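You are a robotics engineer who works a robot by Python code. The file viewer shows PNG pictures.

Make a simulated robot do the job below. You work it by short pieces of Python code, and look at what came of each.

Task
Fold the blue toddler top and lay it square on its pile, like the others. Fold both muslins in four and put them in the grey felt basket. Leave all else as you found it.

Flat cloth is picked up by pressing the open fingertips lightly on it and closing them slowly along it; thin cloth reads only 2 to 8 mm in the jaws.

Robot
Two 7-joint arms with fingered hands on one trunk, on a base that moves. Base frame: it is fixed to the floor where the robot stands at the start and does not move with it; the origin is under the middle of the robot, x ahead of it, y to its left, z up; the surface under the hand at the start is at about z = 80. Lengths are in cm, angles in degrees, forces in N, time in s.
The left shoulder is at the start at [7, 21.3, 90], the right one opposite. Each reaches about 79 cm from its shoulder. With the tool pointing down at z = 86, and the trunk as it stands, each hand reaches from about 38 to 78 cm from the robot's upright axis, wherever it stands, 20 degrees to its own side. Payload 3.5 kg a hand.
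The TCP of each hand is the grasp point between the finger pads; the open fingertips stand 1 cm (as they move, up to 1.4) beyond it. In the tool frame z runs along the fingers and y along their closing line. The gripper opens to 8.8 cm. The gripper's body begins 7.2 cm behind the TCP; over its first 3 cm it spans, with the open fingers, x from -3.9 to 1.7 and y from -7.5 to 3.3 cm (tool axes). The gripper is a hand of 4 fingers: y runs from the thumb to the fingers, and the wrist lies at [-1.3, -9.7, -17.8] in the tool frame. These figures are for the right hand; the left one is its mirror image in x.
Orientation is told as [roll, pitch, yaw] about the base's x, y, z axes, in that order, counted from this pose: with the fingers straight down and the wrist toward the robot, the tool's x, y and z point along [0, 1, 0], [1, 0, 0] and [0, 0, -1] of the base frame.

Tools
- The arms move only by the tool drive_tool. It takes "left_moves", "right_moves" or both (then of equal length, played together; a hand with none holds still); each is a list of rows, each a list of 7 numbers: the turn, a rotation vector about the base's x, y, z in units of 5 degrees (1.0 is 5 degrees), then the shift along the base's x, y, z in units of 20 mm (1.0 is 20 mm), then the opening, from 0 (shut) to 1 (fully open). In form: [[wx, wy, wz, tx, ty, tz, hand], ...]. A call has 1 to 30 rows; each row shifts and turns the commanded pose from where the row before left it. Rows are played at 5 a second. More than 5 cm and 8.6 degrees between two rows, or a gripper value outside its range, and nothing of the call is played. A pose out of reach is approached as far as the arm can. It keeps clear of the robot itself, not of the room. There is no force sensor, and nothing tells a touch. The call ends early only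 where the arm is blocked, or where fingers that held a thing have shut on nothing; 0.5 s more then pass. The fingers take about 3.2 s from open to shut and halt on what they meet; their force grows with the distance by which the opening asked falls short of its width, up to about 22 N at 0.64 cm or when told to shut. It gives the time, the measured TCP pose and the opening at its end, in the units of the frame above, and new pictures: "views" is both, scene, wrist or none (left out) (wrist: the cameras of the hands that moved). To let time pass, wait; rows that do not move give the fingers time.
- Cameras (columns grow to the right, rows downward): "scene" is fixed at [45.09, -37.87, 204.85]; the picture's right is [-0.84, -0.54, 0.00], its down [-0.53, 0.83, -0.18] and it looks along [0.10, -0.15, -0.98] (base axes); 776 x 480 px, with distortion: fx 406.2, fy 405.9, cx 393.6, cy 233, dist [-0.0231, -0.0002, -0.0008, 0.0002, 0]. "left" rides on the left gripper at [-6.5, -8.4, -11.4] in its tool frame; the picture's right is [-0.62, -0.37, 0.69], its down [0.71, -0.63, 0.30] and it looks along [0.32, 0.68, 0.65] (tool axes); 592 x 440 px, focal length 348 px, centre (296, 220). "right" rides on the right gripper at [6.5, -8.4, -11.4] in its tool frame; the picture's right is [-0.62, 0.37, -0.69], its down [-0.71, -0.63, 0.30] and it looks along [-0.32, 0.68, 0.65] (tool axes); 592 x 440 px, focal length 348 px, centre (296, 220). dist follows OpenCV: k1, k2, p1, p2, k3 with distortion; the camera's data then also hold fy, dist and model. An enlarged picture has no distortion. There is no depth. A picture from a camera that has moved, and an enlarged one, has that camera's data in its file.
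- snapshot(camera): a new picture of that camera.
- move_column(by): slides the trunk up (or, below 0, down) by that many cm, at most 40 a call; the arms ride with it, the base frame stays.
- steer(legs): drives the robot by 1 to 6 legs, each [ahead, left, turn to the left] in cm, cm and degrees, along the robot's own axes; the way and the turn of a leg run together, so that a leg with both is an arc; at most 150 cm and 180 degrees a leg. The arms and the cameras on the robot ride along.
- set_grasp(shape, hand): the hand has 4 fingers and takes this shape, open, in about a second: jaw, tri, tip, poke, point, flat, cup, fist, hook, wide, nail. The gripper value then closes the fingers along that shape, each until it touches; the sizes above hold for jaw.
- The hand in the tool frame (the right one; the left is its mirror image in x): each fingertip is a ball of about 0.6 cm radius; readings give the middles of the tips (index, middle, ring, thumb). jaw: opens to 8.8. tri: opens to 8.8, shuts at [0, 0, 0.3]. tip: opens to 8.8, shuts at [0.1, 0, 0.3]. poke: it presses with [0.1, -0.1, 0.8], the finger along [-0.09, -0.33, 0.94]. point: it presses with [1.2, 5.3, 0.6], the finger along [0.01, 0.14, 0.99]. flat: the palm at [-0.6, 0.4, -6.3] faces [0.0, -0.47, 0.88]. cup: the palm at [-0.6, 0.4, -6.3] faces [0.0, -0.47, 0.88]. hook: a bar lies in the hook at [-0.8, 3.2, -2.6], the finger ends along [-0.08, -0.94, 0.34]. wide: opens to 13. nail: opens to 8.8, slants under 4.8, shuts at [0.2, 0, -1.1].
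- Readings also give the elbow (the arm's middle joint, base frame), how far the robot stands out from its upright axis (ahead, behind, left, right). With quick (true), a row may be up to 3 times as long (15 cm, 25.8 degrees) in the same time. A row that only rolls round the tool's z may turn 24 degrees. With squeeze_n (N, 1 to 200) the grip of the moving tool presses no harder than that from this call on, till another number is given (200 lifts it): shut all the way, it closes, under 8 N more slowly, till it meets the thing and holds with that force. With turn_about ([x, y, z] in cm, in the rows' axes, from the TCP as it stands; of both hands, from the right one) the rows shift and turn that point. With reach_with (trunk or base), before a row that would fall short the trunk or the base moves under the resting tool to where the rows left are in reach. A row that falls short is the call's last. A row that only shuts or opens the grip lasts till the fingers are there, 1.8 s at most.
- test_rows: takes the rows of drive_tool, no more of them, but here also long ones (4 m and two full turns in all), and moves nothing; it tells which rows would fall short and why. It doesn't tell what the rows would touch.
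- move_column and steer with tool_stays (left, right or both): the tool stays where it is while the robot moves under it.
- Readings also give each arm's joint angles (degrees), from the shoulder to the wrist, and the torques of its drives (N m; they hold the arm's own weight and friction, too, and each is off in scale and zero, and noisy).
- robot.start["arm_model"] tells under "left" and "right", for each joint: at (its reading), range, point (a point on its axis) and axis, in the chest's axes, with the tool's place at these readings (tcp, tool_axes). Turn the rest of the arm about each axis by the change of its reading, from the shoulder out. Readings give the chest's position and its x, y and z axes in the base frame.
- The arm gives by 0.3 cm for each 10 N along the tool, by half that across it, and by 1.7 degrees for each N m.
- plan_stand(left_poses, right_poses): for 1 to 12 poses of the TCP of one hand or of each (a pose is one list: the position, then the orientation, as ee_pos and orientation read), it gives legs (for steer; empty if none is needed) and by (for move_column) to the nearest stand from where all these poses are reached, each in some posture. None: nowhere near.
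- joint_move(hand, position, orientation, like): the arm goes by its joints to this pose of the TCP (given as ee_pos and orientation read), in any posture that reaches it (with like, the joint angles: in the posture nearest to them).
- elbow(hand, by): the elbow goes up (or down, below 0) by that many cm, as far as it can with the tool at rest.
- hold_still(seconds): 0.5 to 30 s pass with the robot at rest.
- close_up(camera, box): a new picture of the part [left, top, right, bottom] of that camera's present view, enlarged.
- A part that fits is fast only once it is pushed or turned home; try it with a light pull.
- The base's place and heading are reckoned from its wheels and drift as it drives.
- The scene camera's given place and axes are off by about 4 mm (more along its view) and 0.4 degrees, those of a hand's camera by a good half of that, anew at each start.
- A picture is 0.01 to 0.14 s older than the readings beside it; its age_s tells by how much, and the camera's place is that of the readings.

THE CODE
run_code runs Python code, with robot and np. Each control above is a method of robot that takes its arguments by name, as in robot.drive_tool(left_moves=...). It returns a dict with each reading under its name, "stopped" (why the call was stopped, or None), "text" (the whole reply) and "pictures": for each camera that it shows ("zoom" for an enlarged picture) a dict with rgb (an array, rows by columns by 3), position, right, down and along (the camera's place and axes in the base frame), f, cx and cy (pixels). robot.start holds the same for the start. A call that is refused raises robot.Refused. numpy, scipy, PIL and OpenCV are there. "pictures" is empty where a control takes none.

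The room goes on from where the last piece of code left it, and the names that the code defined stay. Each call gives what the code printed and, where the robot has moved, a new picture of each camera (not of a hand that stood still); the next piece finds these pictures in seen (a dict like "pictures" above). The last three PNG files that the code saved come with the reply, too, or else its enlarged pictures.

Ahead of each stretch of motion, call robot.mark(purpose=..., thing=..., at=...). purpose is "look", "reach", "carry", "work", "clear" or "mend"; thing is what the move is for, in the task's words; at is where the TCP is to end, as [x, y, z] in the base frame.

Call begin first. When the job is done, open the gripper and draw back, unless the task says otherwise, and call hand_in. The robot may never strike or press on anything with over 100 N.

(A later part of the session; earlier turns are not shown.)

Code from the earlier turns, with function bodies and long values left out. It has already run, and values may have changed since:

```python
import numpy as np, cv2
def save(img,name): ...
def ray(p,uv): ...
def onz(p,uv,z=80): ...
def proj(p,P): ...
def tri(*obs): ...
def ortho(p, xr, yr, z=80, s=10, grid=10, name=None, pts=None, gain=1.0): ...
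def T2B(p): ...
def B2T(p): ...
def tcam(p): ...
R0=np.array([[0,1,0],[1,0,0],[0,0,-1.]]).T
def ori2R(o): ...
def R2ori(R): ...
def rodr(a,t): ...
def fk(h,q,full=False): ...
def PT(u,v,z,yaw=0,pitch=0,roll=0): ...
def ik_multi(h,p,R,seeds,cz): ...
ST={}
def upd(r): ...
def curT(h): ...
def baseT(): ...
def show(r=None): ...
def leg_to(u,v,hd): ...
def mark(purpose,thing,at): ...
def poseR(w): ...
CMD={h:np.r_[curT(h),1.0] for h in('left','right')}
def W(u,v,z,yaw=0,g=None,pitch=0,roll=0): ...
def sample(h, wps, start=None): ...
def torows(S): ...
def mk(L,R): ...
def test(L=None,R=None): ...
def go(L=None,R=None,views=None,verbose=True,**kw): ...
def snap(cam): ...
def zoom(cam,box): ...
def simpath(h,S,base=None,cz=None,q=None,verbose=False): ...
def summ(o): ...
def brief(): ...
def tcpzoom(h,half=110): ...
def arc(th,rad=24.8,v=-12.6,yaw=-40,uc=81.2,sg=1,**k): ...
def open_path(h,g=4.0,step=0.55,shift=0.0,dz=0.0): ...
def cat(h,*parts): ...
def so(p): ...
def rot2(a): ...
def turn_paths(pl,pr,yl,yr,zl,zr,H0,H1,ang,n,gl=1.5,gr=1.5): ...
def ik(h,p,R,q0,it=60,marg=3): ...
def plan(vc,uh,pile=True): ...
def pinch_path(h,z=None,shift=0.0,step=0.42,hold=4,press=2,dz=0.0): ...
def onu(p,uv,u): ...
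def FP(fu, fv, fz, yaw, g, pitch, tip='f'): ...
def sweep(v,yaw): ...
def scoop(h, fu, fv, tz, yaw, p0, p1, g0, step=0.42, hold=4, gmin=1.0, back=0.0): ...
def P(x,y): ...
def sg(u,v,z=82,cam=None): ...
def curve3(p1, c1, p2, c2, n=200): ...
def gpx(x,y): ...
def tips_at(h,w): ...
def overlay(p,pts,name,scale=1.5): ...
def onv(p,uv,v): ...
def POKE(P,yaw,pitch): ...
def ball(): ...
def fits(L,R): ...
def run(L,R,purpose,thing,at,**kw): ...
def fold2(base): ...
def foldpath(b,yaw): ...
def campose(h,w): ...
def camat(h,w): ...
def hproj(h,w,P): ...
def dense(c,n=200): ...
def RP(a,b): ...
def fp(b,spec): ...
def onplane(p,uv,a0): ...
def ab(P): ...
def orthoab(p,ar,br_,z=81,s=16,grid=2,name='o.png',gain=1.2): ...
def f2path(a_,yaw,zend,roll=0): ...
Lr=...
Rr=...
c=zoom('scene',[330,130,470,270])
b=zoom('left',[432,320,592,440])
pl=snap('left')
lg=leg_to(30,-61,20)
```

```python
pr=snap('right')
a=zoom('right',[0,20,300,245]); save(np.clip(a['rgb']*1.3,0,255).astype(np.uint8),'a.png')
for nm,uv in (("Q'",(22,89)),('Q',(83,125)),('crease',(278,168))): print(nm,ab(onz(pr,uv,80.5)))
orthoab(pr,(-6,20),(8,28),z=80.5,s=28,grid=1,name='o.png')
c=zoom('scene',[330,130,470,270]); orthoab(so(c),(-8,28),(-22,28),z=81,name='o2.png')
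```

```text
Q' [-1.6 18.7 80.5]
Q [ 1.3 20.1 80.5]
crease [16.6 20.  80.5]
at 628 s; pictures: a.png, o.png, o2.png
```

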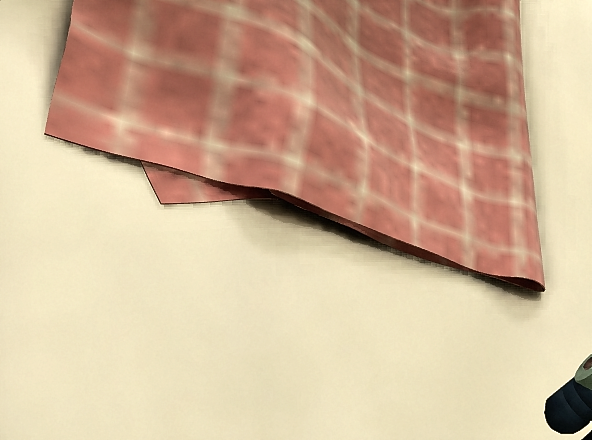

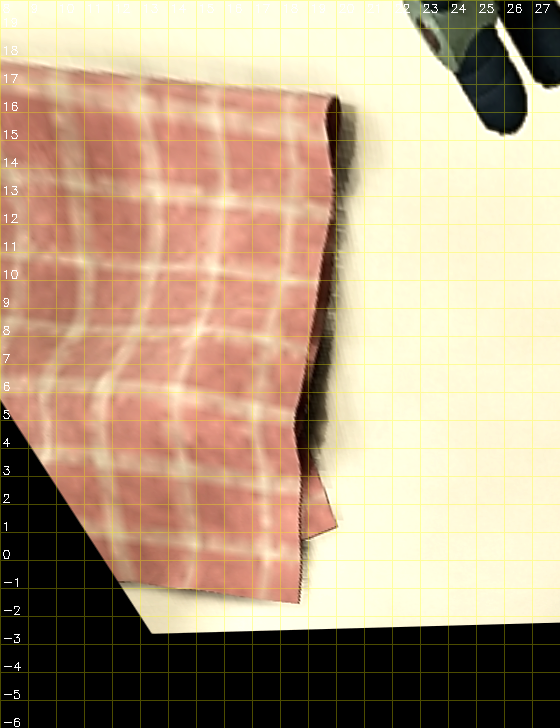

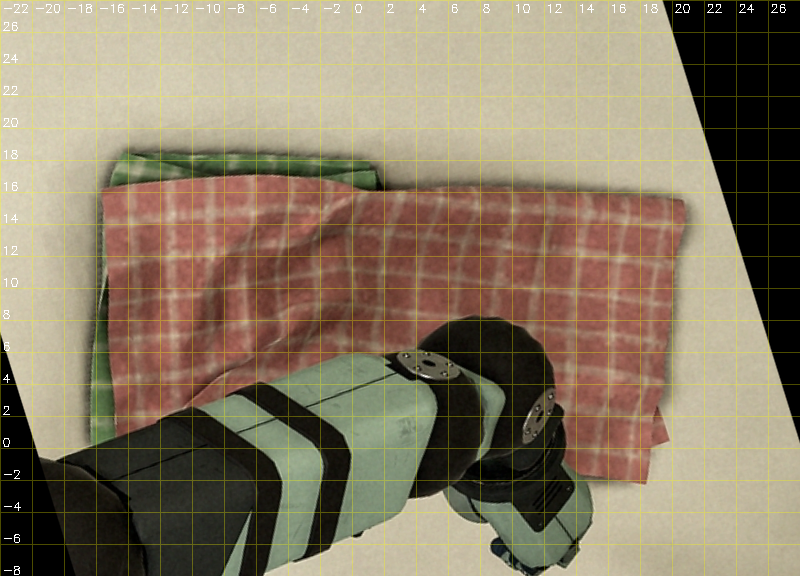

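```python
aL,aR=2.7,13.8; yL,yR=-59,114
La=[(8,W(*RP(aL-0.5,17.5),86.5,yL-6,4.5,0)),(5,W(*RP(aL,19.85),82.5,yL,4.5,0))]
Ra=[(8,W(*RP(aR-0.5,23.5),86,yR-6,4.5,0)),(5,W(*RP(aR,21.05),82.5,yR,4.5,0))]
def arc2(a_,b0,yaw,da):
    return [(4,W(*RP(a_,b0-1.8),86,yaw,0,0)),(4,W(*RP(a_+0.3*da,9.5),92,yaw,0,0)),(4,W(*RP(a_+0.6*da,0.5),93.5,yaw,0,0)),(4,W(*RP(a_+0.9*da,-7.5),90.5,yaw,0,0)),(4,W(*RP(a_+da,-11.5),86.5,yaw,0,0))]
Lf=arc2(aL,17.6,yL,1.3); Rf=arc2(aR,18.8,yR,1.0)
test(La+[(2,W(*RP(aL,17.6),80.9,yL,0,0))]+Lf,Ra+[(2,W(*RP(aR,18.8),80.9,yR,0,0))]+Rf)
```

```text
left_moves 35 max step cm 2.4 deg 5.7
right_moves 35 max step cm 2.7 deg 5.6
rows -> [1, 2, 4, 5, 6, 7, 8, 9, 10, 12, 13, 14, 15, 16, 18, 19, 20, 21, 22, 23, 24, 26, 27, 28, 29, 30, 32, 33, 34, 35]
every row is in reach
left fingertips at the last pose, as now bent (base frame): [[57.8, -55.3, 86.1], [59.1, -54.9, 86.1], [60.5, -54.7, 86.3], [56.7, -49.7, 86.1]]
right fingertips at the last pose, as now bent (base frame): [[67.0, -47.0, 86.1], [68.4, -46.8, 86.1], [69.8, -46.5, 86.4], [68.3, -52.5, 86.2]]
at 628 s; pictures: scene
```

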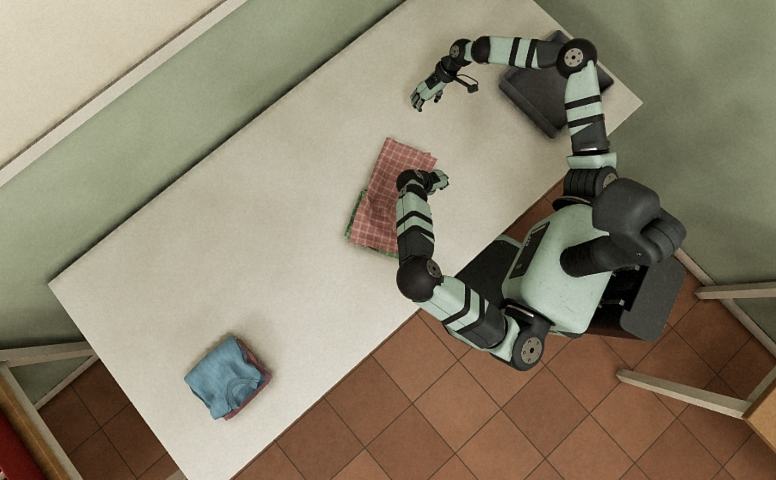

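```python
r=run(La,Ra,'reach','red muslin',[*RP(aR,21),82.5])
pl=snap('left'); pr=snap('right')
orthoab(pl,(-5,12),(10,28),z=80.5,s=30,grid=1,name='o.png')
orthoab(pr,(3,20),(10,28),z=80.5,s=30,grid=1,name='o2.png')
for h in ('left','right'):
    w=curT(h); Rm=poseR(np.r_[w,0]).as_matrix()@R0
    print(h,[ab(w[:3]+Rm@np.array(t)).tolist() for t in ST[h+'_fingertips']])
```

```text
left_moves 13 max step cm 2.4 deg 5.7
right_moves 13 max step cm 1.9 deg 5.6
every row is in reach
left fingertips at the last pose, as now bent (base frame): [[64.9, -85.9, 82.1], [66.2, -85.5, 82.1], [67.6, -85.2, 82.3], [63.8, -80.3, 82.1]]
right fingertips at the last pose, as now bent (base frame): [[74.7, -78.6, 82.1], [76.1, -78.4, 82.1], [77.5, -78.1, 82.4], [76.0, -84.2, 82.2]]
t 631.3 base [ 30.3 -60.6  20.3] chest z 109.86
  left [ 84.56 -62.63  82.4  -59.2    0.2   -0.1 ] gap 4.4 q [101.6, -17.1, 51.7, 58.1, 17.4, -23.4, -69.9] tau [15.27, 2.74, 3.76, -4.78, -0.55, 0.42, 0.11] elb [ 59. -39. 114.]
     tips [[-0.5, 2.8, 0.22], [0.85, 2.84, 0.31], [2.35, 2.87, 0.07], [-0.03, -2.97, 0.33]]
  right [ 94.64 -57.93  82.4  113.9    0.1    0.1 ] gap 4.42 q [97.6, 19.8, 33.3, 40.9, 0.6, -68.8, -105.6] tau [22.79, 0.29, 2.38, -3.96, -0.51, 0.0, 0.01] elb [ 74. -76. 111.]
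     tips [[0.53, 2.81, 0.31], [-0.97, 2.78, 0.33], [-2.36, 2.95, -0.06], [0.0, -2.91, 0.17]]
  err left [ 0.02 -0.   -0.1  -0.2   0.2  -0.1 ]
  err right [-0.03  0.   -0.1  -0.1   0.1   0.1 ]
left [[2.2, 22.7, 82.2], [3.6, 22.7, 82.1], [5.1, 22.7, 82.3], [2.7, 16.9, 82.1]]
right [[13.6, 18.2, 82.1], [15.1, 18.4, 82.1], [16.5, 18.4, 82.5], [13.4, 23.9, 82.2]]
at 631 s; pictures: scene, right, left, o.png, o2.png
```

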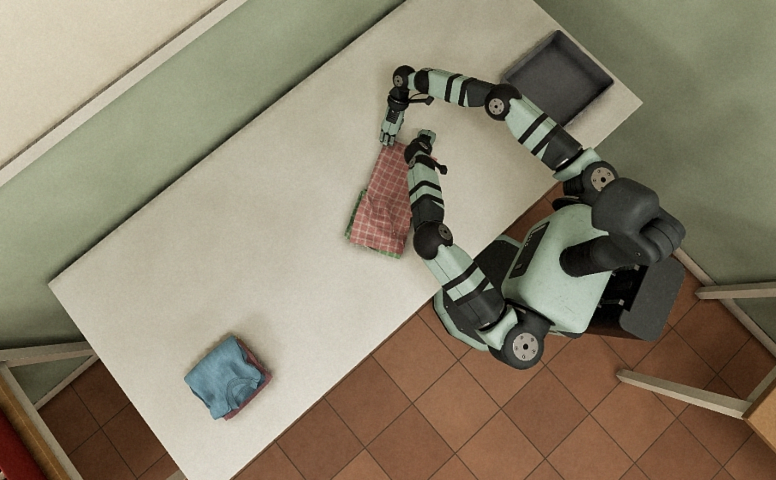

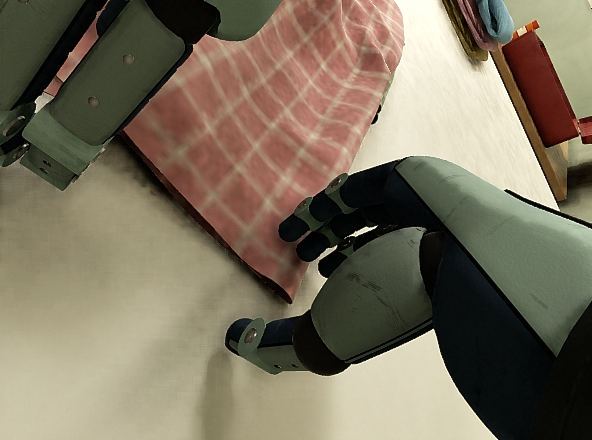

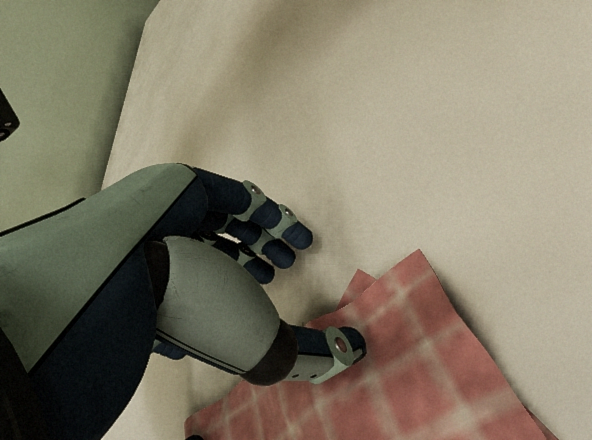

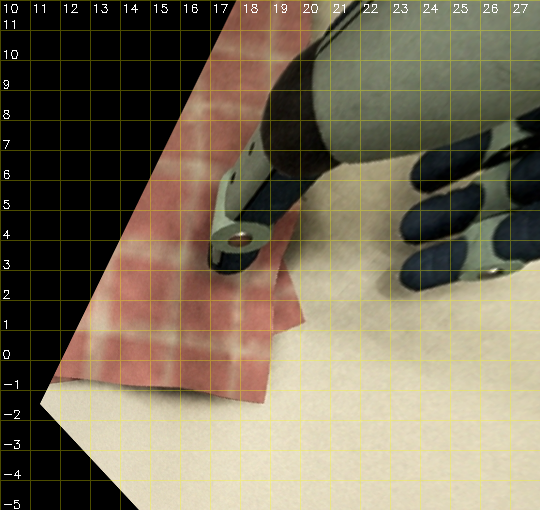

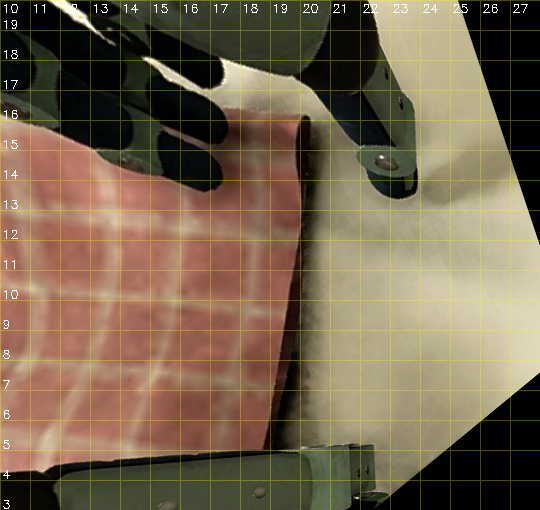

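```python
Lp=cat('left',[(3,W(*RP(aL,20.1),80.85,yL,4.5,0))],lambda: pinch_path('left',z=80.85,shift=-0.9,press=1))
Rp=cat('right',[(3,W(*RP(aR+0.1,21.1),80.85,yR,4.5,0))],lambda: pinch_path('right',z=80.85,shift=0.9,press=1))
r=run(Lp,Rp,'reach','red muslin',[*RP(aR,19),81],squeeze_n=11)
if r is not None:
    l=ab(CMD['left']); q=ab(CMD['right']); print(l,q)
    r=run([(4,W(*RP(l[0],l[1]-0.8),84.5,yL,0,0))],[(4,W(*RP(q[0],q[1]-0.8),84.5,yR,0,0))],'work','red muslin',[*RP(q[0],q[1]-0.8),84.5])
a=zoom('right',[120,160,400,370]); save(np.clip(a['rgb']*1.3,0,255).astype(np.uint8),'a.png')
b=zoom('left',[220,170,500,380]); save(np.clip(b['rgb']*1.3,0,255).astype(np.uint8),'b.png')
```

```text
left_moves 18 max step cm 0.8 deg 0.0
right_moves 18 max step cm 0.8 deg 0.0
every row is in reach
left fingertips at the last pose, as now bent (base frame): [[64.5, -84.4, 80.5], [65.8, -84.0, 80.5], [67.2, -83.7, 80.7], [63.5, -78.7, 80.5]]
right fingertips at the last pose, as now bent (base frame): [[74.6, -76.9, 80.5], [76.0, -76.7, 80.5], [77.3, -76.4, 80.8], [75.9, -82.4, 80.6]]
t 635.4 base [ 30.3 -60.6  20.3] chest z 109.9
  left [ 83.91 -61.33  81.2  -59.3    0.     0.2 ] gap 0.0 q [101.1, -14.8, 50.6, 61.4, 15.7, -21.1, -70.7] tau [11.49, 1.63, 2.38, -2.97, 0.26, -0.18, 0.1] elb [ 59. -38. 113.]
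     tips [[-0.25, -0.08, 0.28], [1.02, 0.22, 0.46], [2.36, 0.03, 0.08], [0.15, -0.88, 0.24]]
  right [ 93.98 -56.3   81.13 113.9    0.     0.  ] gap 0.53 q [95.4, 17.9, 34.1, 39.6, 0.0, -67.4, -104.7] tau [19.02, 0.32, 1.61, -4.25, -0.22, 0.65, -0.16] elb [ 74. -75. 110.]
     tips [[0.5, 0.6, 0.34], [-0.85, 0.74, 0.23], [-2.25, 0.3, 0.0], [0.09, -0.12, 0.02]]
  err left [ 0.18 -0.04  0.35 -0.3   0.    0.2 ]
  err right [-0.07 -0.02  0.28 -0.1   0.    0.  ]
[ 2.7 18.3 80.8] [14.1 19.3 80.8]
left_moves 4 max step cm 1.3 deg 0.0
right_moves 4 max step cm 1.3 deg 0.0
every row is in reach
left fingertips at the last pose, as now bent (base frame): [[63.7, -80.8, 84.1], [65.0, -80.7, 84.0], [66.3, -80.1, 84.3], [63.9, -79.9, 84.1]]
right fingertips at the last pose, as now bent (base frame): [[74.7, -78.3, 84.1], [76.1, -77.9, 84.2], [77.5, -78.2, 84.4], [75.2, -78.9, 84.4]]
t 637.0 base [ 30.3 -60.6  20.3] chest z 109.76
  left [ 83.38 -60.58  84.38 -59.2    0.2   -0.1 ] gap 0.0 q [105.7, -11.3, 54.4, 67.0, 18.8, -21.4, -70.3] tau [15.57, 2.13, 4.24, -4.22, -0.57, 0.4, 0.11] elb [ 58. -36. 116.]
     tips [[-0.25, -0.08, 0.28], [1.02, 0.22, 0.46], [2.31, -0.14, -0.03], [0.04, -0.81, 0.26]]
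  right [ 93.62 -55.66  84.41 113.8    0.2    0.1 ] gap 0.45 q [102.0, 18.9, 33.2, 46.4, 1.1, -66.2, -102.8] tau [22.53, 0.05, 2.5, -3.96, -0.55, 0.04, -0.04] elb [ 73. -76. 113.]
     tips [[0.65, 0.45, 0.16], [-0.97, 0.67, 0.19], [-2.26, 0.32, 0.01], [0.09, -0.12, 0.02]]
  err left [ 0.05  0.03 -0.12 -0.2   0.2  -0.1 ]
  err right [ 0.   -0.06 -0.09 -0.2   0.2   0.1 ]
at 637 s; pictures: scene, right, left, a.png, b.png
```

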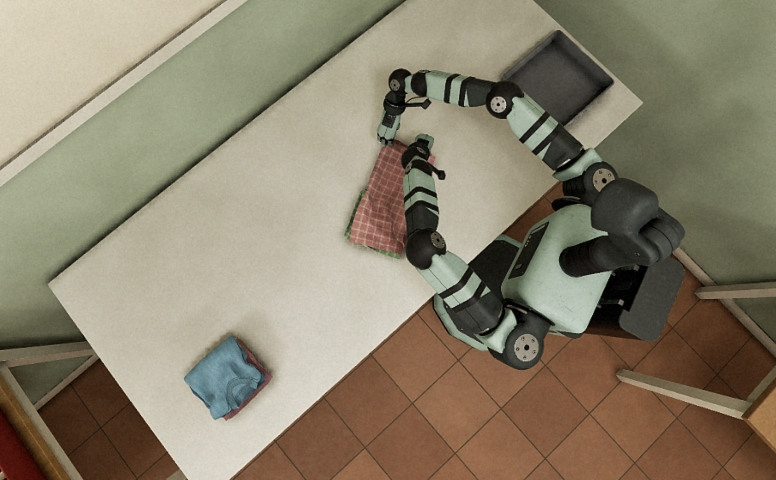

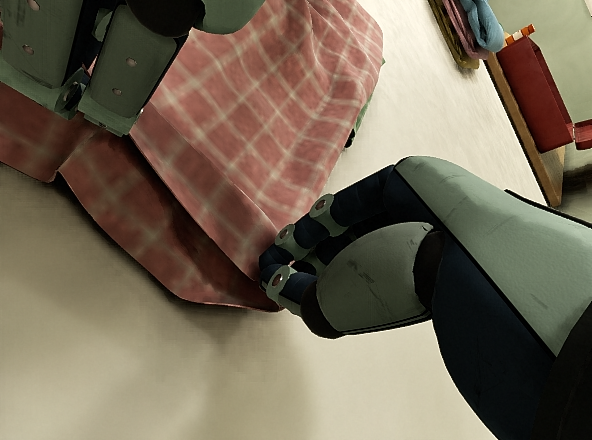

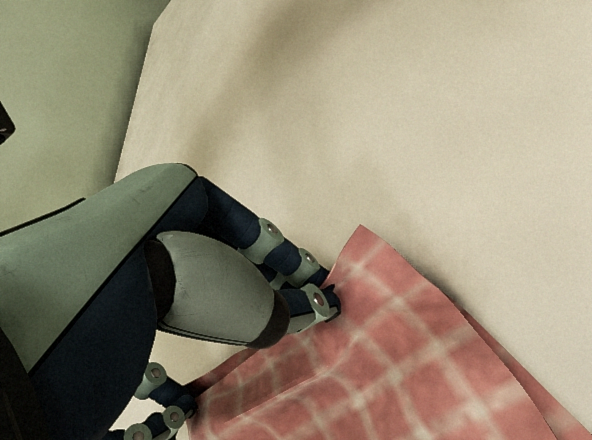

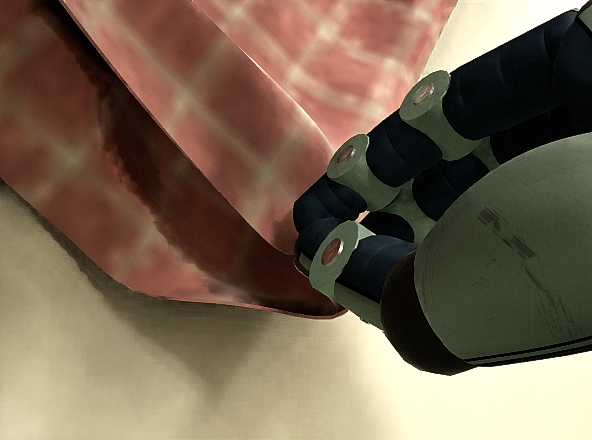

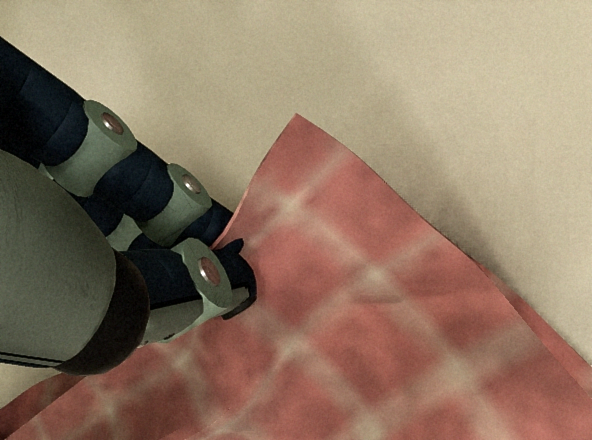

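```python
pr=snap('right')
for uv in ((185,302),(58,172),(52,182),(0,163),(120,250)): print(uv,ab(onz(pr,uv,80.4)))
orthoab(pr,(-3,20),(10,28),z=80.5,s=28,grid=1,name='o.png')
c=zoom('scene',[385,130,457,184]); save(np.clip(c['rgb']*1.3,0,255).astype(np.uint8),'c.png')
```

```text
(185, 302) [12.2 19.9 80.4]
(58, 172) [ 4.7 18.4 80.4]
(52, 182) [ 4.8 18.9 80.4]
(0, 163) [ 3.2 19.5 80.4]
(120, 250) [ 8.5 19.6 80.4]
at 637 s; pictures: o.png, c.png
```

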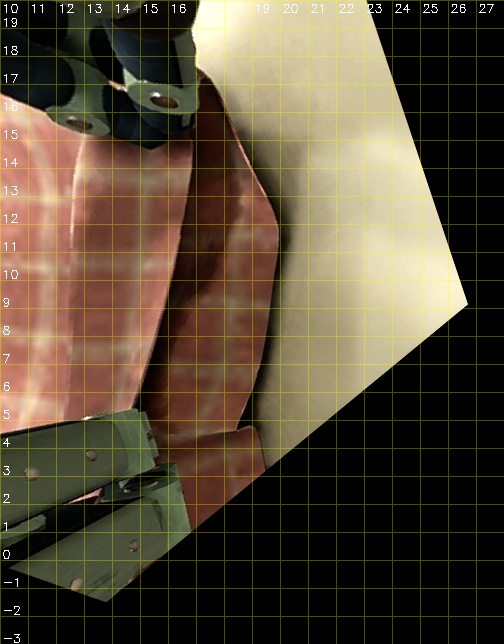

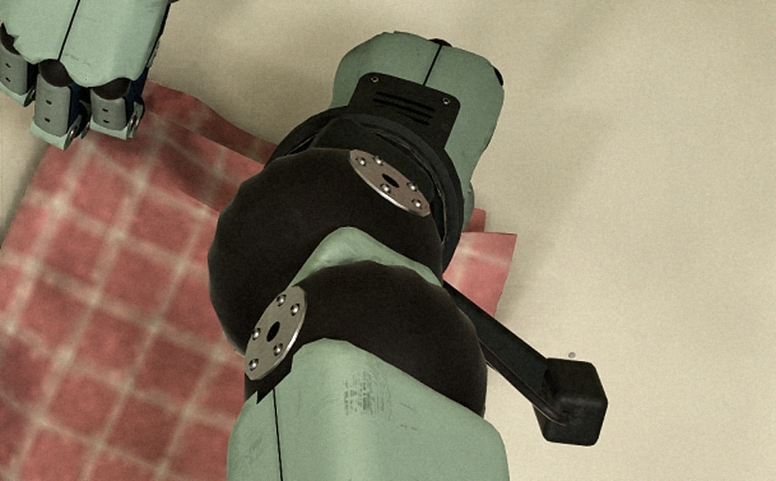

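```python
Lp=cat('left',[(4,W(*RP(aL,18.2),81.7,yL,0,2))],lambda: open_path('left',g=4.2,step=0.8,shift=1.0,dz=0.3),[(3,W(*RP(aL+0.2,19.2),81.7,yL,4.2,4.8)),(2,W(*RP(aL+0.2,19.2),80.75,yL,4.2,4.8))])
Rp=[(4,W(*RP(14.1,19.1),83.0,yR,0,0))]
r=run(Lp,Rp,'mend','red muslin',[*RP(aL,19.2),80.8])
b=zoom('left',[220,170,500,380]); save(np.clip(b['rgb']*1.3,0,255).astype(np.uint8),'b.png')
a=zoom('right',[0,60,300,330]); save(np.clip(a['rgb']*1.3,0,255).astype(np.uint8),'a.png')
```

```text
left_moves 14 max step cm 1.0 deg 1.3
right_moves 14 max step cm 0.6 deg 0.0
every row is in reach
left fingertips at the last pose, as now bent (base frame): [[64.3, -82.4, 80.4], [65.7, -82.2, 80.3], [66.8, -81.6, 80.7], [64.5, -81.5, 80.4]]
right fingertips at the last pose, as now bent (base frame): [[74.7, -79.0, 82.7], [76.2, -78.6, 82.7], [77.6, -78.7, 82.9], [75.3, -79.5, 82.9]]
t 640.9 base [ 30.3 -60.6  20.3] chest z 109.78
  left [ 84.44 -62.04  81.26 -59.2    4.2    0.1 ] gap 4.08 q [100.6, -20.4, 49.4, 53.1, 20.0, -27.3, -70.1] tau [9.96, 1.72, 0.0, -3.5, 0.72, 0.72, -0.03] elb [ 59. -40. 113.]
     tips [[-0.42, 2.61, 0.21], [0.94, 2.51, 0.25], [2.3, 2.7, 0.04], [-0.01, -2.81, 0.29]]
  right [ 93.94 -56.17  82.88 113.8    0.2    0.  ] gap 0.45 q [98.6, 18.5, 33.3, 42.4, 0.0, -67.3, -103.4] tau [22.32, -0.31, 2.67, -4.41, -0.6, -0.13, 0.0] elb [ 74. -76. 112.]
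     tips [[0.65, 0.45, 0.16], [-0.97, 0.67, 0.19], [-2.26, 0.32, 0.01], [0.09, -0.12, 0.02]]
  err left [ 0.07 -0.07  0.51 -0.2  -0.6   0.1 ]
  err right [ 0.02 -0.06 -0.12 -0.2   0.2   0.  ]
at 641 s; pictures: scene, right, left, b.png, a.png
```

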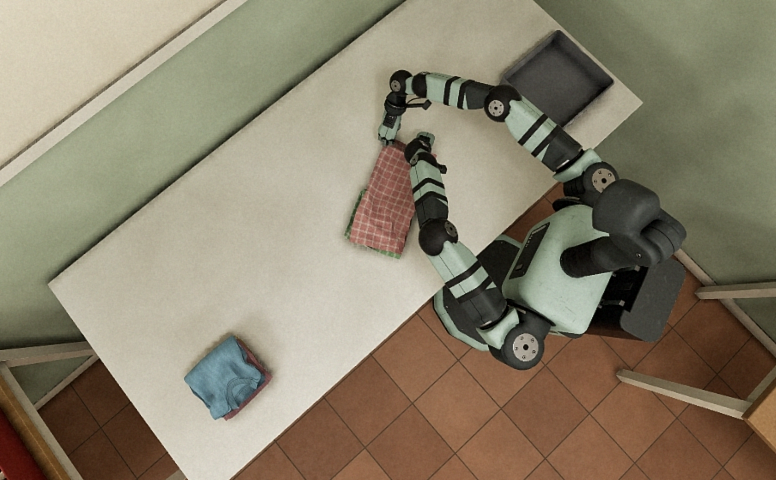

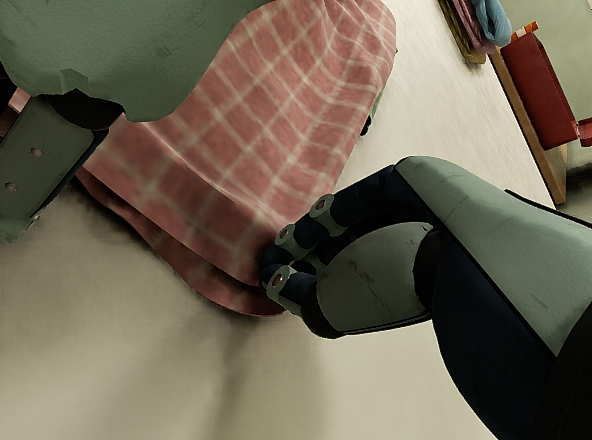

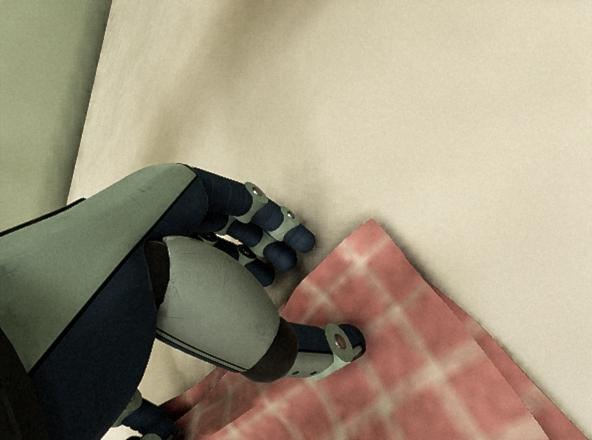

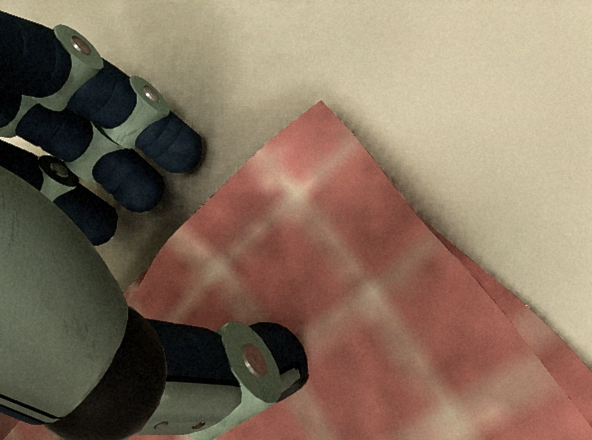

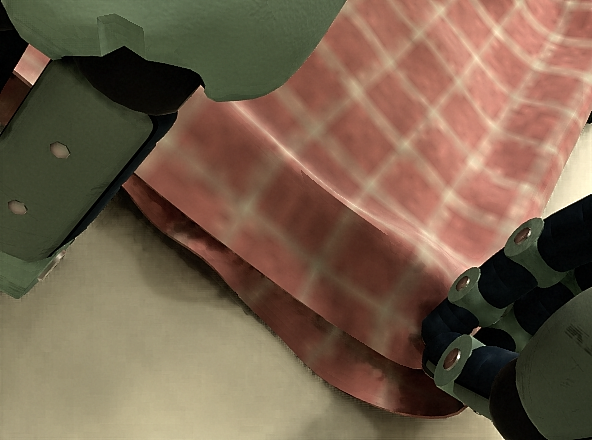

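```python
S=pinch_path('left',z=80.75,shift=-0.9,press=1)
print(np.round(S[[0,-1]],2))
S[:,4]=4.8; S[:,3]=yL
r=run(S,None,'mend','red muslin',[*RP(aL,17.5),81],squeeze_n=11)
if r is not None:
    l=ab(CMD['left']); print(l)
    r=run([(4,W(*RP(l[0],l[1]-0.8),85,yL,0,2))],[(4,W(*RP(14.1,18.3),85,yR,0,0))],'work','red muslin',[*RP(l[0],l[1]-0.8),85])
a=zoom('right',[0,60,320,340]); save(np.clip(a['rgb']*1.3,0,255).astype(np.uint8),'a.png')
b=zoom('left',[220,170,500,380]); save(np.clip(b['rgb']*1.3,0,255).astype(np.uint8),'b.png')
```

```text
[[ 84.37 -61.96  80.75 -59.     4.8    0.     0.48]
 [ 83.52 -60.54  80.75 -59.     4.8    0.     0.  ]]
left_moves 14 max step cm 0.2 deg 0.0
every row is in reach
left fingertips at the last pose, as now bent (base frame): [[64.4, -83.3, 80.2], [65.8, -82.9, 80.2], [67.2, -82.7, 80.5], [63.5, -78.0, 80.6]]
t 643.9 base [ 30.3 -60.6  20.3] chest z 109.78
  left [ 83.68 -60.62  81.01 -59.1    4.6    0.1 ] gap 0.88 q [102.2, -17.1, 49.6, 58.9, 19.6, -24.8, -70.1] tau [12.23, 2.65, 1.16, -3.38, 0.68, 0.24, 0.0] elb [ 59. -39. 114.]
     tips [[-0.37, 0.72, 0.13], [0.88, 0.9, 0.2], [2.41, 0.48, -0.05], [-0.04, -0.3, 0.06]]
  right [ 93.99 -56.19  82.87 113.8    0.2    0.  ] gap 0.45 q [98.8, 18.5, 33.3, 42.7, 0.1, -67.2, -103.4] tau [22.01, -0.24, 2.62, -4.41, -0.56, -0.07, 0.0] elb [ 74. -76. 112.]
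     tips [[0.65, 0.45, 0.16], [-0.97, 0.67, 0.19], [-2.26, 0.32, 0.01], [0.09, -0.12, 0.02]]
  err left [ 0.17 -0.08  0.26 -0.1  -0.2   0.1 ]
[ 2.9 17.5 80.8]
left_moves 4 max step cm 1.5 deg 1.0
right_moves 4 max step cm 0.7 deg 0.0
every row is in reach
left fingertips at the last pose, as now bent (base frame): [[63.8, -80.7, 84.7], [65.1, -80.5, 84.7], [66.5, -79.7, 84.9], [63.8, -79.6, 84.9]]
right fingertips at the last pose, as now bent (base frame): [[74.5, -78.2, 84.7], [76.0, -77.8, 84.7], [77.4, -78.0, 84.9], [75.1, -78.7, 84.9]]
t 645.1 base [ 30.3 -60.6  20.3] chest z 109.74
  left [ 83.14 -59.71  84.88 -59.1    2.1   -0.1 ] gap 0.85 q [107.9, -11.5, 52.7, 67.5, 18.6, -23.3, -68.6] tau [14.98, 3.29, 4.26, -4.95, -0.66, 0.26, 0.09] elb [ 58. -36. 117.]
     tips [[-0.37, 0.72, 0.13], [0.88, 0.81, 0.2], [2.41, 0.48, -0.05], [-0.04, -0.3, 0.06]]
  right [ 93.58 -55.5   84.92 113.8    0.2    0.1 ] gap 0.45 q [102.5, 18.8, 33.0, 46.6, 0.7, -66.4, -102.1] tau [21.63, -0.43, 2.96, -4.41, -0.66, -0.09, 0.0] elb [ 73. -76. 114.]
     tips [[0.65, 0.45, 0.16], [-0.97, 0.67, 0.19], [-2.26, 0.32, 0.01], [0.09, -0.12, 0.02]]
  err left [ 0.05  0.11 -0.12 -0.1   0.1  -0.1 ]
  err right [ 0.07 -0.07 -0.08 -0.2   0.2   0.1 ]
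at 646 s; pictures: scene, right, left, a.png, b.png
```

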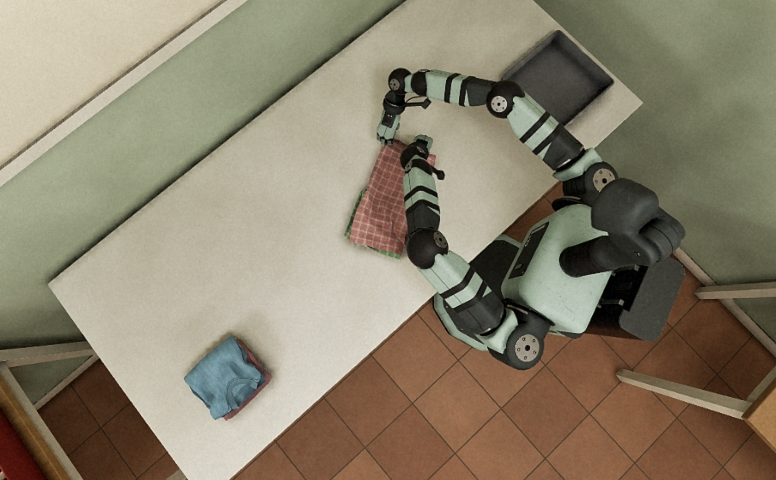

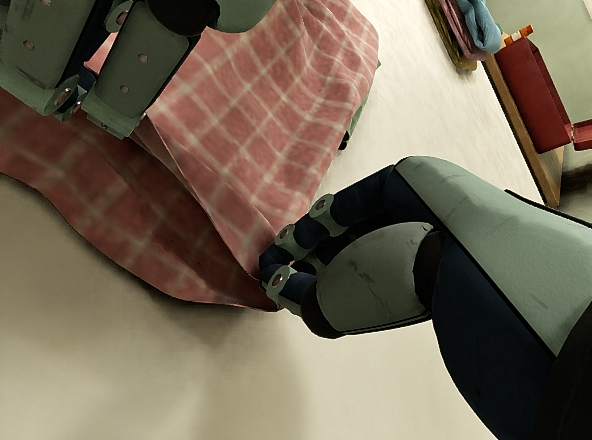

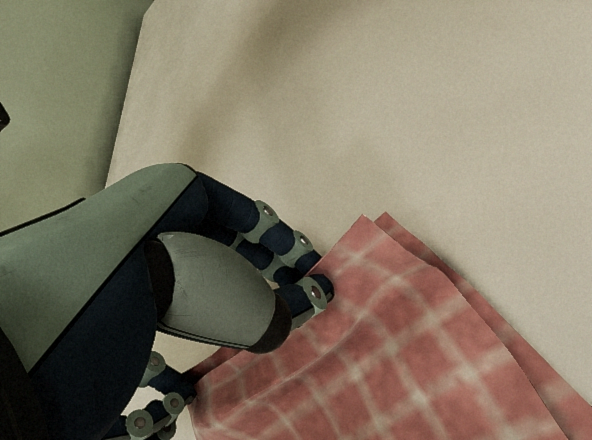

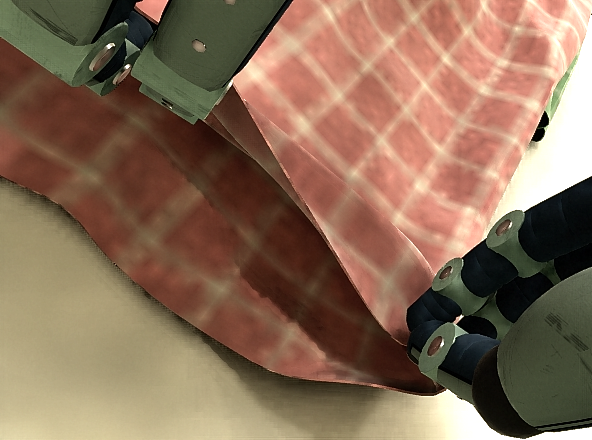

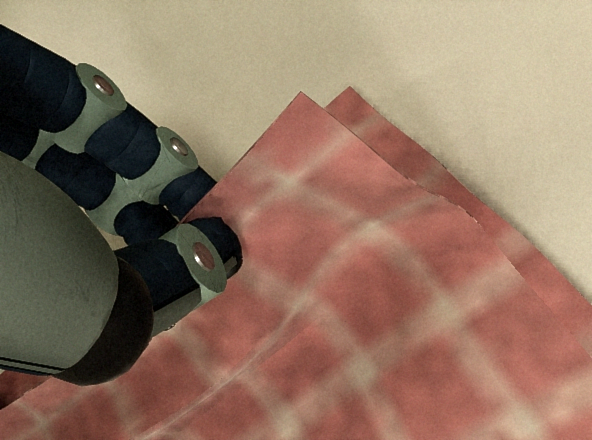

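```python
pr=snap('right'); pl=snap('left')
print('Q',ab(onz(pl,(386,211),80.4)), "Q'",ab(onz(pl,(363,214),84.5)))
for uv in ((180,299),(100,252),(40,192),(0,172)): print(uv,ab(onz(pr,uv,80.4)))
w=curT('left'); Rm=poseR(np.r_[w,0]).as_matrix()@R0
print([ab(w[:3]+Rm@np.array(t)).tolist() for t in ST['left_fingertips']])
```

```text
Q [-0.7 19.8 80.4] Q' [-0.6 17.7 84.5]
(180, 299) [12.2 19.6 80.4]
(100, 252) [ 8.1 19.9 80.4]
(40, 192) [ 4.9 19.2 80.4]
(0, 172) [ 3.5 19.4 80.4]
[[2.6, 17.3, 84.7], [3.9, 17.4, 84.6], [5.4, 17.1, 84.9], [3.0, 16.3, 84.8]]
at 647 s; pictures: none, as the robot has not moved
```

```python
def two(a_,bt,g,z,p): return W(*RP(a_,bt+(g+1.25)/2),z,yL,g,p)
Lp=np.array([two(2.9,15.7,0,84.0,1),two(2.9,15.1,0,82.6,0),two(2.9,14.8,0,81.6,-3),two(2.9,14.7,0,81.0,-5),two(2.9,14.7,0,80.95,-5)]
   +[two(2.9,14.7,g,81.0+0.02*g,-5) for g in (0.7,1.4,2.0,2.5,2.9,2.9)]+[two(2.9,14.7,2.9,80.95,-1),two(2.9,14.7,2.9,80.8,2),two(2.9,14.7,2.9,80.8,2)])
Lp=np.vstack([CMD['left'],Lp])
Rp=[(4,W(*RP(14.1,18.5),82.8,yR,0,0))]
r=run(Lp,Rp,'mend','red muslin',[*RP(2.9,16.8),80.8])
b=zoom('left',[220,170,500,380]); save(np.clip(b['rgb']*1.3,0,255).astype(np.uint8),'b.png')
a=zoom('right',[0,60,300,330]); save(np.clip(a['rgb']*1.3,0,255).astype(np.uint8),'a.png')
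```

```text
left_moves 14 max step cm 1.5 deg 4.0
right_moves 14 max step cm 0.8 deg 0.0
every row is in reach
left fingertips at the last pose, as now bent (base frame): [[63.8, -80.7, 80.5], [65.1, -80.5, 80.5], [66.5, -79.8, 80.7], [63.9, -79.7, 80.7]]
right fingertips at the last pose, as now bent (base frame): [[74.6, -78.4, 82.5], [76.0, -78.0, 82.5], [77.5, -78.2, 82.7], [75.2, -78.9, 82.7]]
t 650.2 base [ 30.3 -60.6  20.3] chest z 109.84
  left [ 83.27 -59.83  81.02 -59.2    1.5    0.1 ] gap 2.55 q [101.7, -12.4, 51.7, 64.5, 18.0, -20.5, -72.2] tau [11.94, 1.57, 1.76, -3.33, 0.46, 0.16, 0.03] elb [ 59. -36. 114.]
     tips [[-0.4, 1.22, 0.16], [0.99, 1.55, 0.22], [2.36, 1.53, 0.01], [-0.05, -1.26, -0.04]]
  right [ 93.69 -55.58  82.75 113.8    0.2    0.  ] gap 0.45 q [98.8, 18.1, 33.2, 43.4, -0.4, -66.2, -102.6] tau [21.99, 0.3, 2.65, -4.26, -0.62, -0.12, -0.03] elb [ 73. -75. 112.]
     tips [[0.65, 0.45, 0.16], [-0.97, 0.67, 0.19], [-2.26, 0.32, 0.01], [0.09, -0.12, 0.02]]
  err left [ 0.14  0.05  0.22 -0.2  -0.5   0.1 ]
  err right [ 0.07  0.01 -0.05 -0.2   0.2   0.  ]
at 651 s; pictures: scene, right, left, b.png, a.png
```

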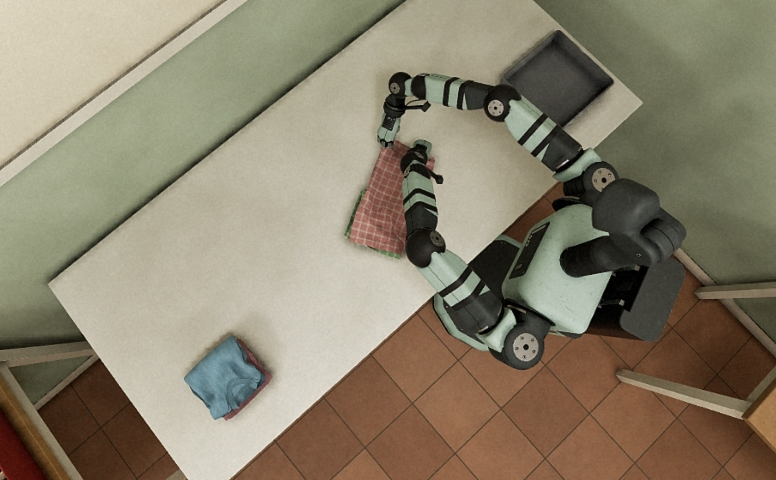

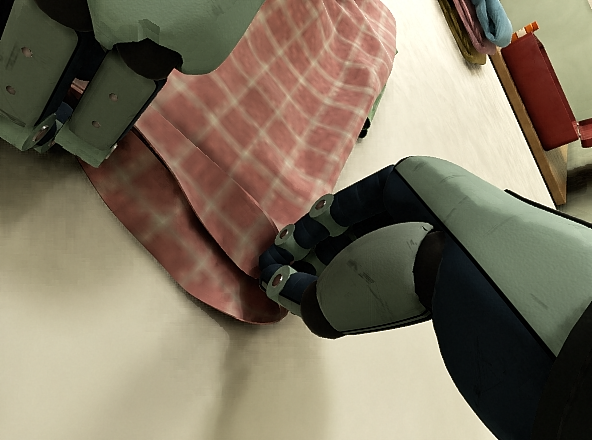

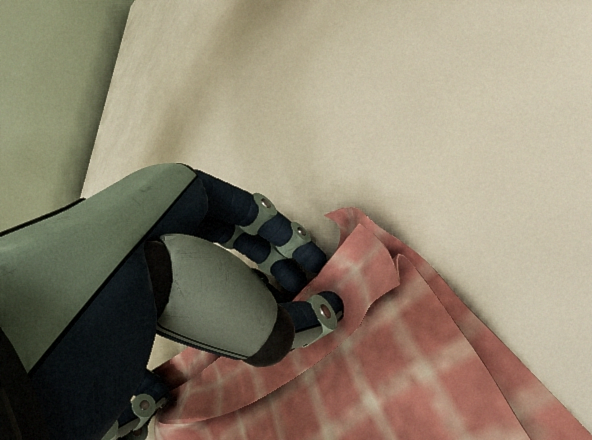

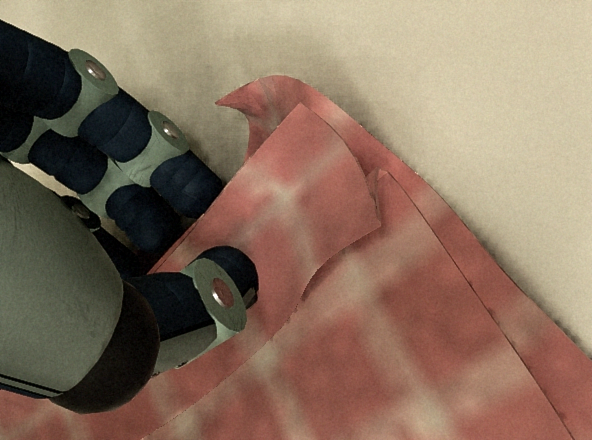

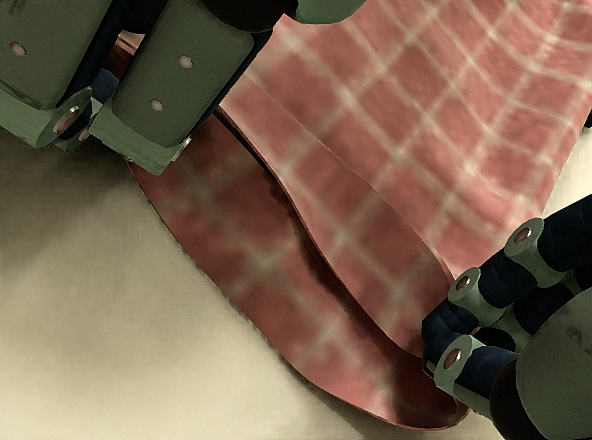

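```python
pr=snap('right'); pl=snap('left')
for uv in ((300,375),(230,300),(170,225),(128,160)): print(uv,ab(onz(a,uv,80.4)))
w=curT('left'); Rm=poseR(np.r_[w,0]).as_matrix()@R0
print([ab(w[:3]+Rm@np.array(t)).tolist() for t in ST['left_fingertips']])
b=zoom('left',[270,195,410,315]); save(np.clip(b['rgb']*1.6,0,255).astype(np.uint8),'b.png')
orthoab(pl,(-4,9),(11,23),z=80.6,s=45,grid=1,name='o.png',gain=1.4)
a2=zoom('right',[0,50,170,200]); save(np.clip(a2['rgb']*2,0,255).astype(np.uint8),'a2.png')
```

```text
(300, 375) [11.4 20.3 80.4]
(230, 300) [ 8.9 19.7 80.4]
(170, 225) [ 6.7 19.  80.4]
(128, 160) [ 5.1 18.4 80.4]
[[2.6, 18.0, 80.8], [4.0, 18.3, 80.8], [5.4, 18.3, 81.0], [3.0, 15.5, 81.1]]
at 651 s; pictures: b.png, o.png, a2.png
```

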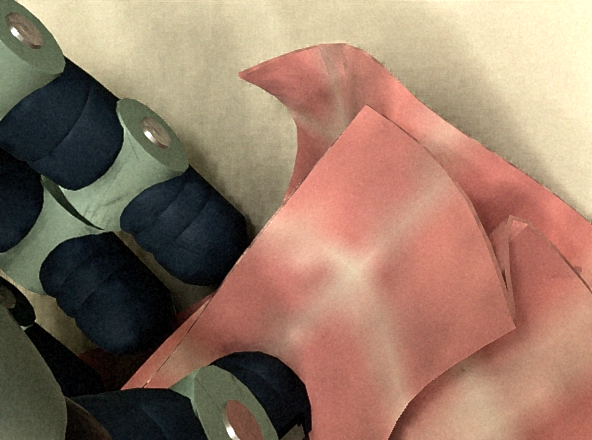

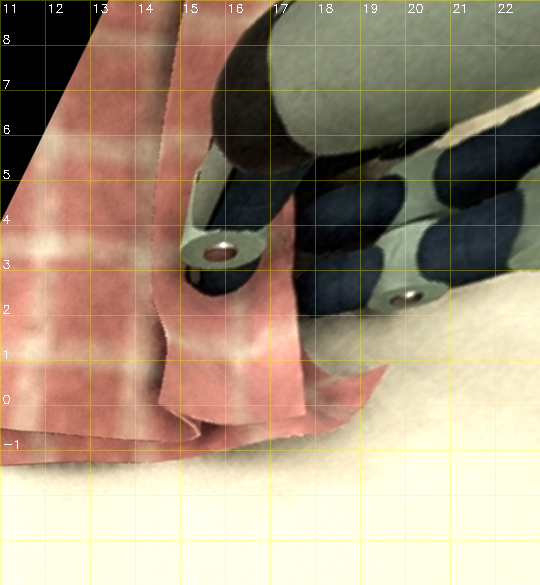

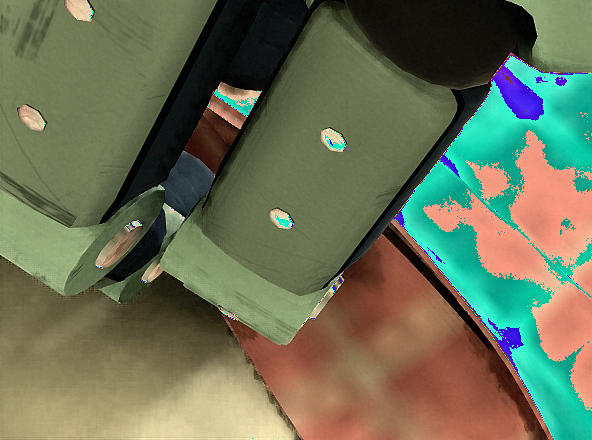

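```python
Lp=np.vstack([CMD['left']]+[two(2.9,15.0,g,80.8,4) for g in (2.3,1.9,1.5,1.1,0.7,0.3)]+[two(2.9,15.2,0,80.8,4)]*4)
r=run(Lp,None,'mend','red muslin',[*RP(aL,16),81],squeeze_n=11)
if r is not None:
    l=ab(CMD['left']); print(l)
    r=run([(4,W(*RP(l[0],l[1]+0.3),85,yL,0,2))],[(4,W(*RP(14.1,18.0),85,yR,0,0))],'work','red muslin',[*RP(l[0],l[1]+0.3),85])
a=zoom('right',[0,60,320,340]); save(np.clip(a['rgb']*1.3,0,255).astype(np.uint8),'a.png')
b=zoom('left',[220,170,500,380]); save(np.clip(b['rgb']*1.3,0,255).astype(np.uint8),'b.png')
```

```text
left_moves 10 max step cm 0.2 deg 2.0
every row is in reach
left fingertips at the last pose, as now bent (base frame): [[63.6, -80.3, 80.4], [65.0, -80.1, 80.4], [66.3, -79.3, 80.7], [63.5, -77.9, 80.7]]
t 653.0 base [ 30.3 -60.6  20.3] chest z 109.85
  left [ 82.81 -59.06  81.08 -58.7    3.4    0.1 ] gap 0.97 q [103.0, -12.1, 51.3, 65.9, 19.3, -20.7, -71.4] tau [12.04, 1.55, 1.36, -2.92, 0.73, 0.05, -0.01] elb [ 59. -36. 114.]
     tips [[-0.64, 0.92, 0.35], [1.0, 0.78, 0.27], [2.28, 0.49, 0.15], [-0.12, -0.47, 0.05]]
  right [ 93.72 -55.65  82.73 113.8    0.2    0.  ] gap 0.45 q [98.9, 18.1, 33.2, 43.5, -0.4, -66.2, -102.6] tau [22.06, -0.03, 2.71, -4.34, -0.56, -0.03, -0.01] elb [ 73. -75. 112.]
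     tips [[0.65, 0.45, 0.16], [-0.97, 0.67, 0.19], [-2.26, 0.32, 0.01], [0.09, -0.12, 0.02]]
  err left [ 0.18  0.02  0.28  0.3  -0.6   0.1 ]
[ 2.9 15.8 80.8]
left_moves 4 max step cm 1.4 deg 0.7
right_moves 4 max step cm 0.8 deg 0.0
every row is in reach
left fingertips at the last pose, as now bent (base frame): [[63.5, -80.3, 84.6], [65.1, -79.8, 84.7], [66.2, -79.2, 84.8], [63.6, -78.9, 84.9]]
right fingertips at the last pose, as now bent (base frame): [[74.4, -77.9, 84.7], [75.9, -77.5, 84.7], [77.3, -77.7, 84.9], [75.0, -78.4, 84.9]]
t 654.4 base [ 30.3 -60.6  20.3] chest z 109.85
  left [ 82.82 -59.25  84.92 -59.     2.3   -0.1 ] gap 0.65 q [107.9, -10.4, 53.6, 68.9, 19.8, -22.5, -69.5] tau [14.94, 2.4, 4.14, -4.56, -0.62, 0.27, 0.1] elb [ 58. -36. 117.]
     tips [[-0.48, 0.63, 0.23], [0.86, 0.69, 0.19], [2.44, 0.42, -0.02], [0.0, -0.45, 0.08]]
  right [ 93.47 -55.21  84.89 113.8    0.2    0.1 ] gap 0.45 q [102.5, 18.5, 32.9, 46.8, 0.1, -66.0, -101.4] tau [21.73, -0.58, 2.93, -4.61, -0.62, 0.0, -0.01] elb [ 73. -76. 114.]
     tips [[0.65, 0.45, 0.16], [-0.97, 0.67, 0.19], [-2.26, 0.32, 0.01], [0.09, -0.12, 0.02]]
  err left [ 0.05  0.06 -0.08 -0.    0.3  -0.1 ]
  err right [ 0.11 -0.04 -0.11 -0.2   0.2   0.1 ]
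at 655 s; pictures: scene, right, left, a.png, b.png
```

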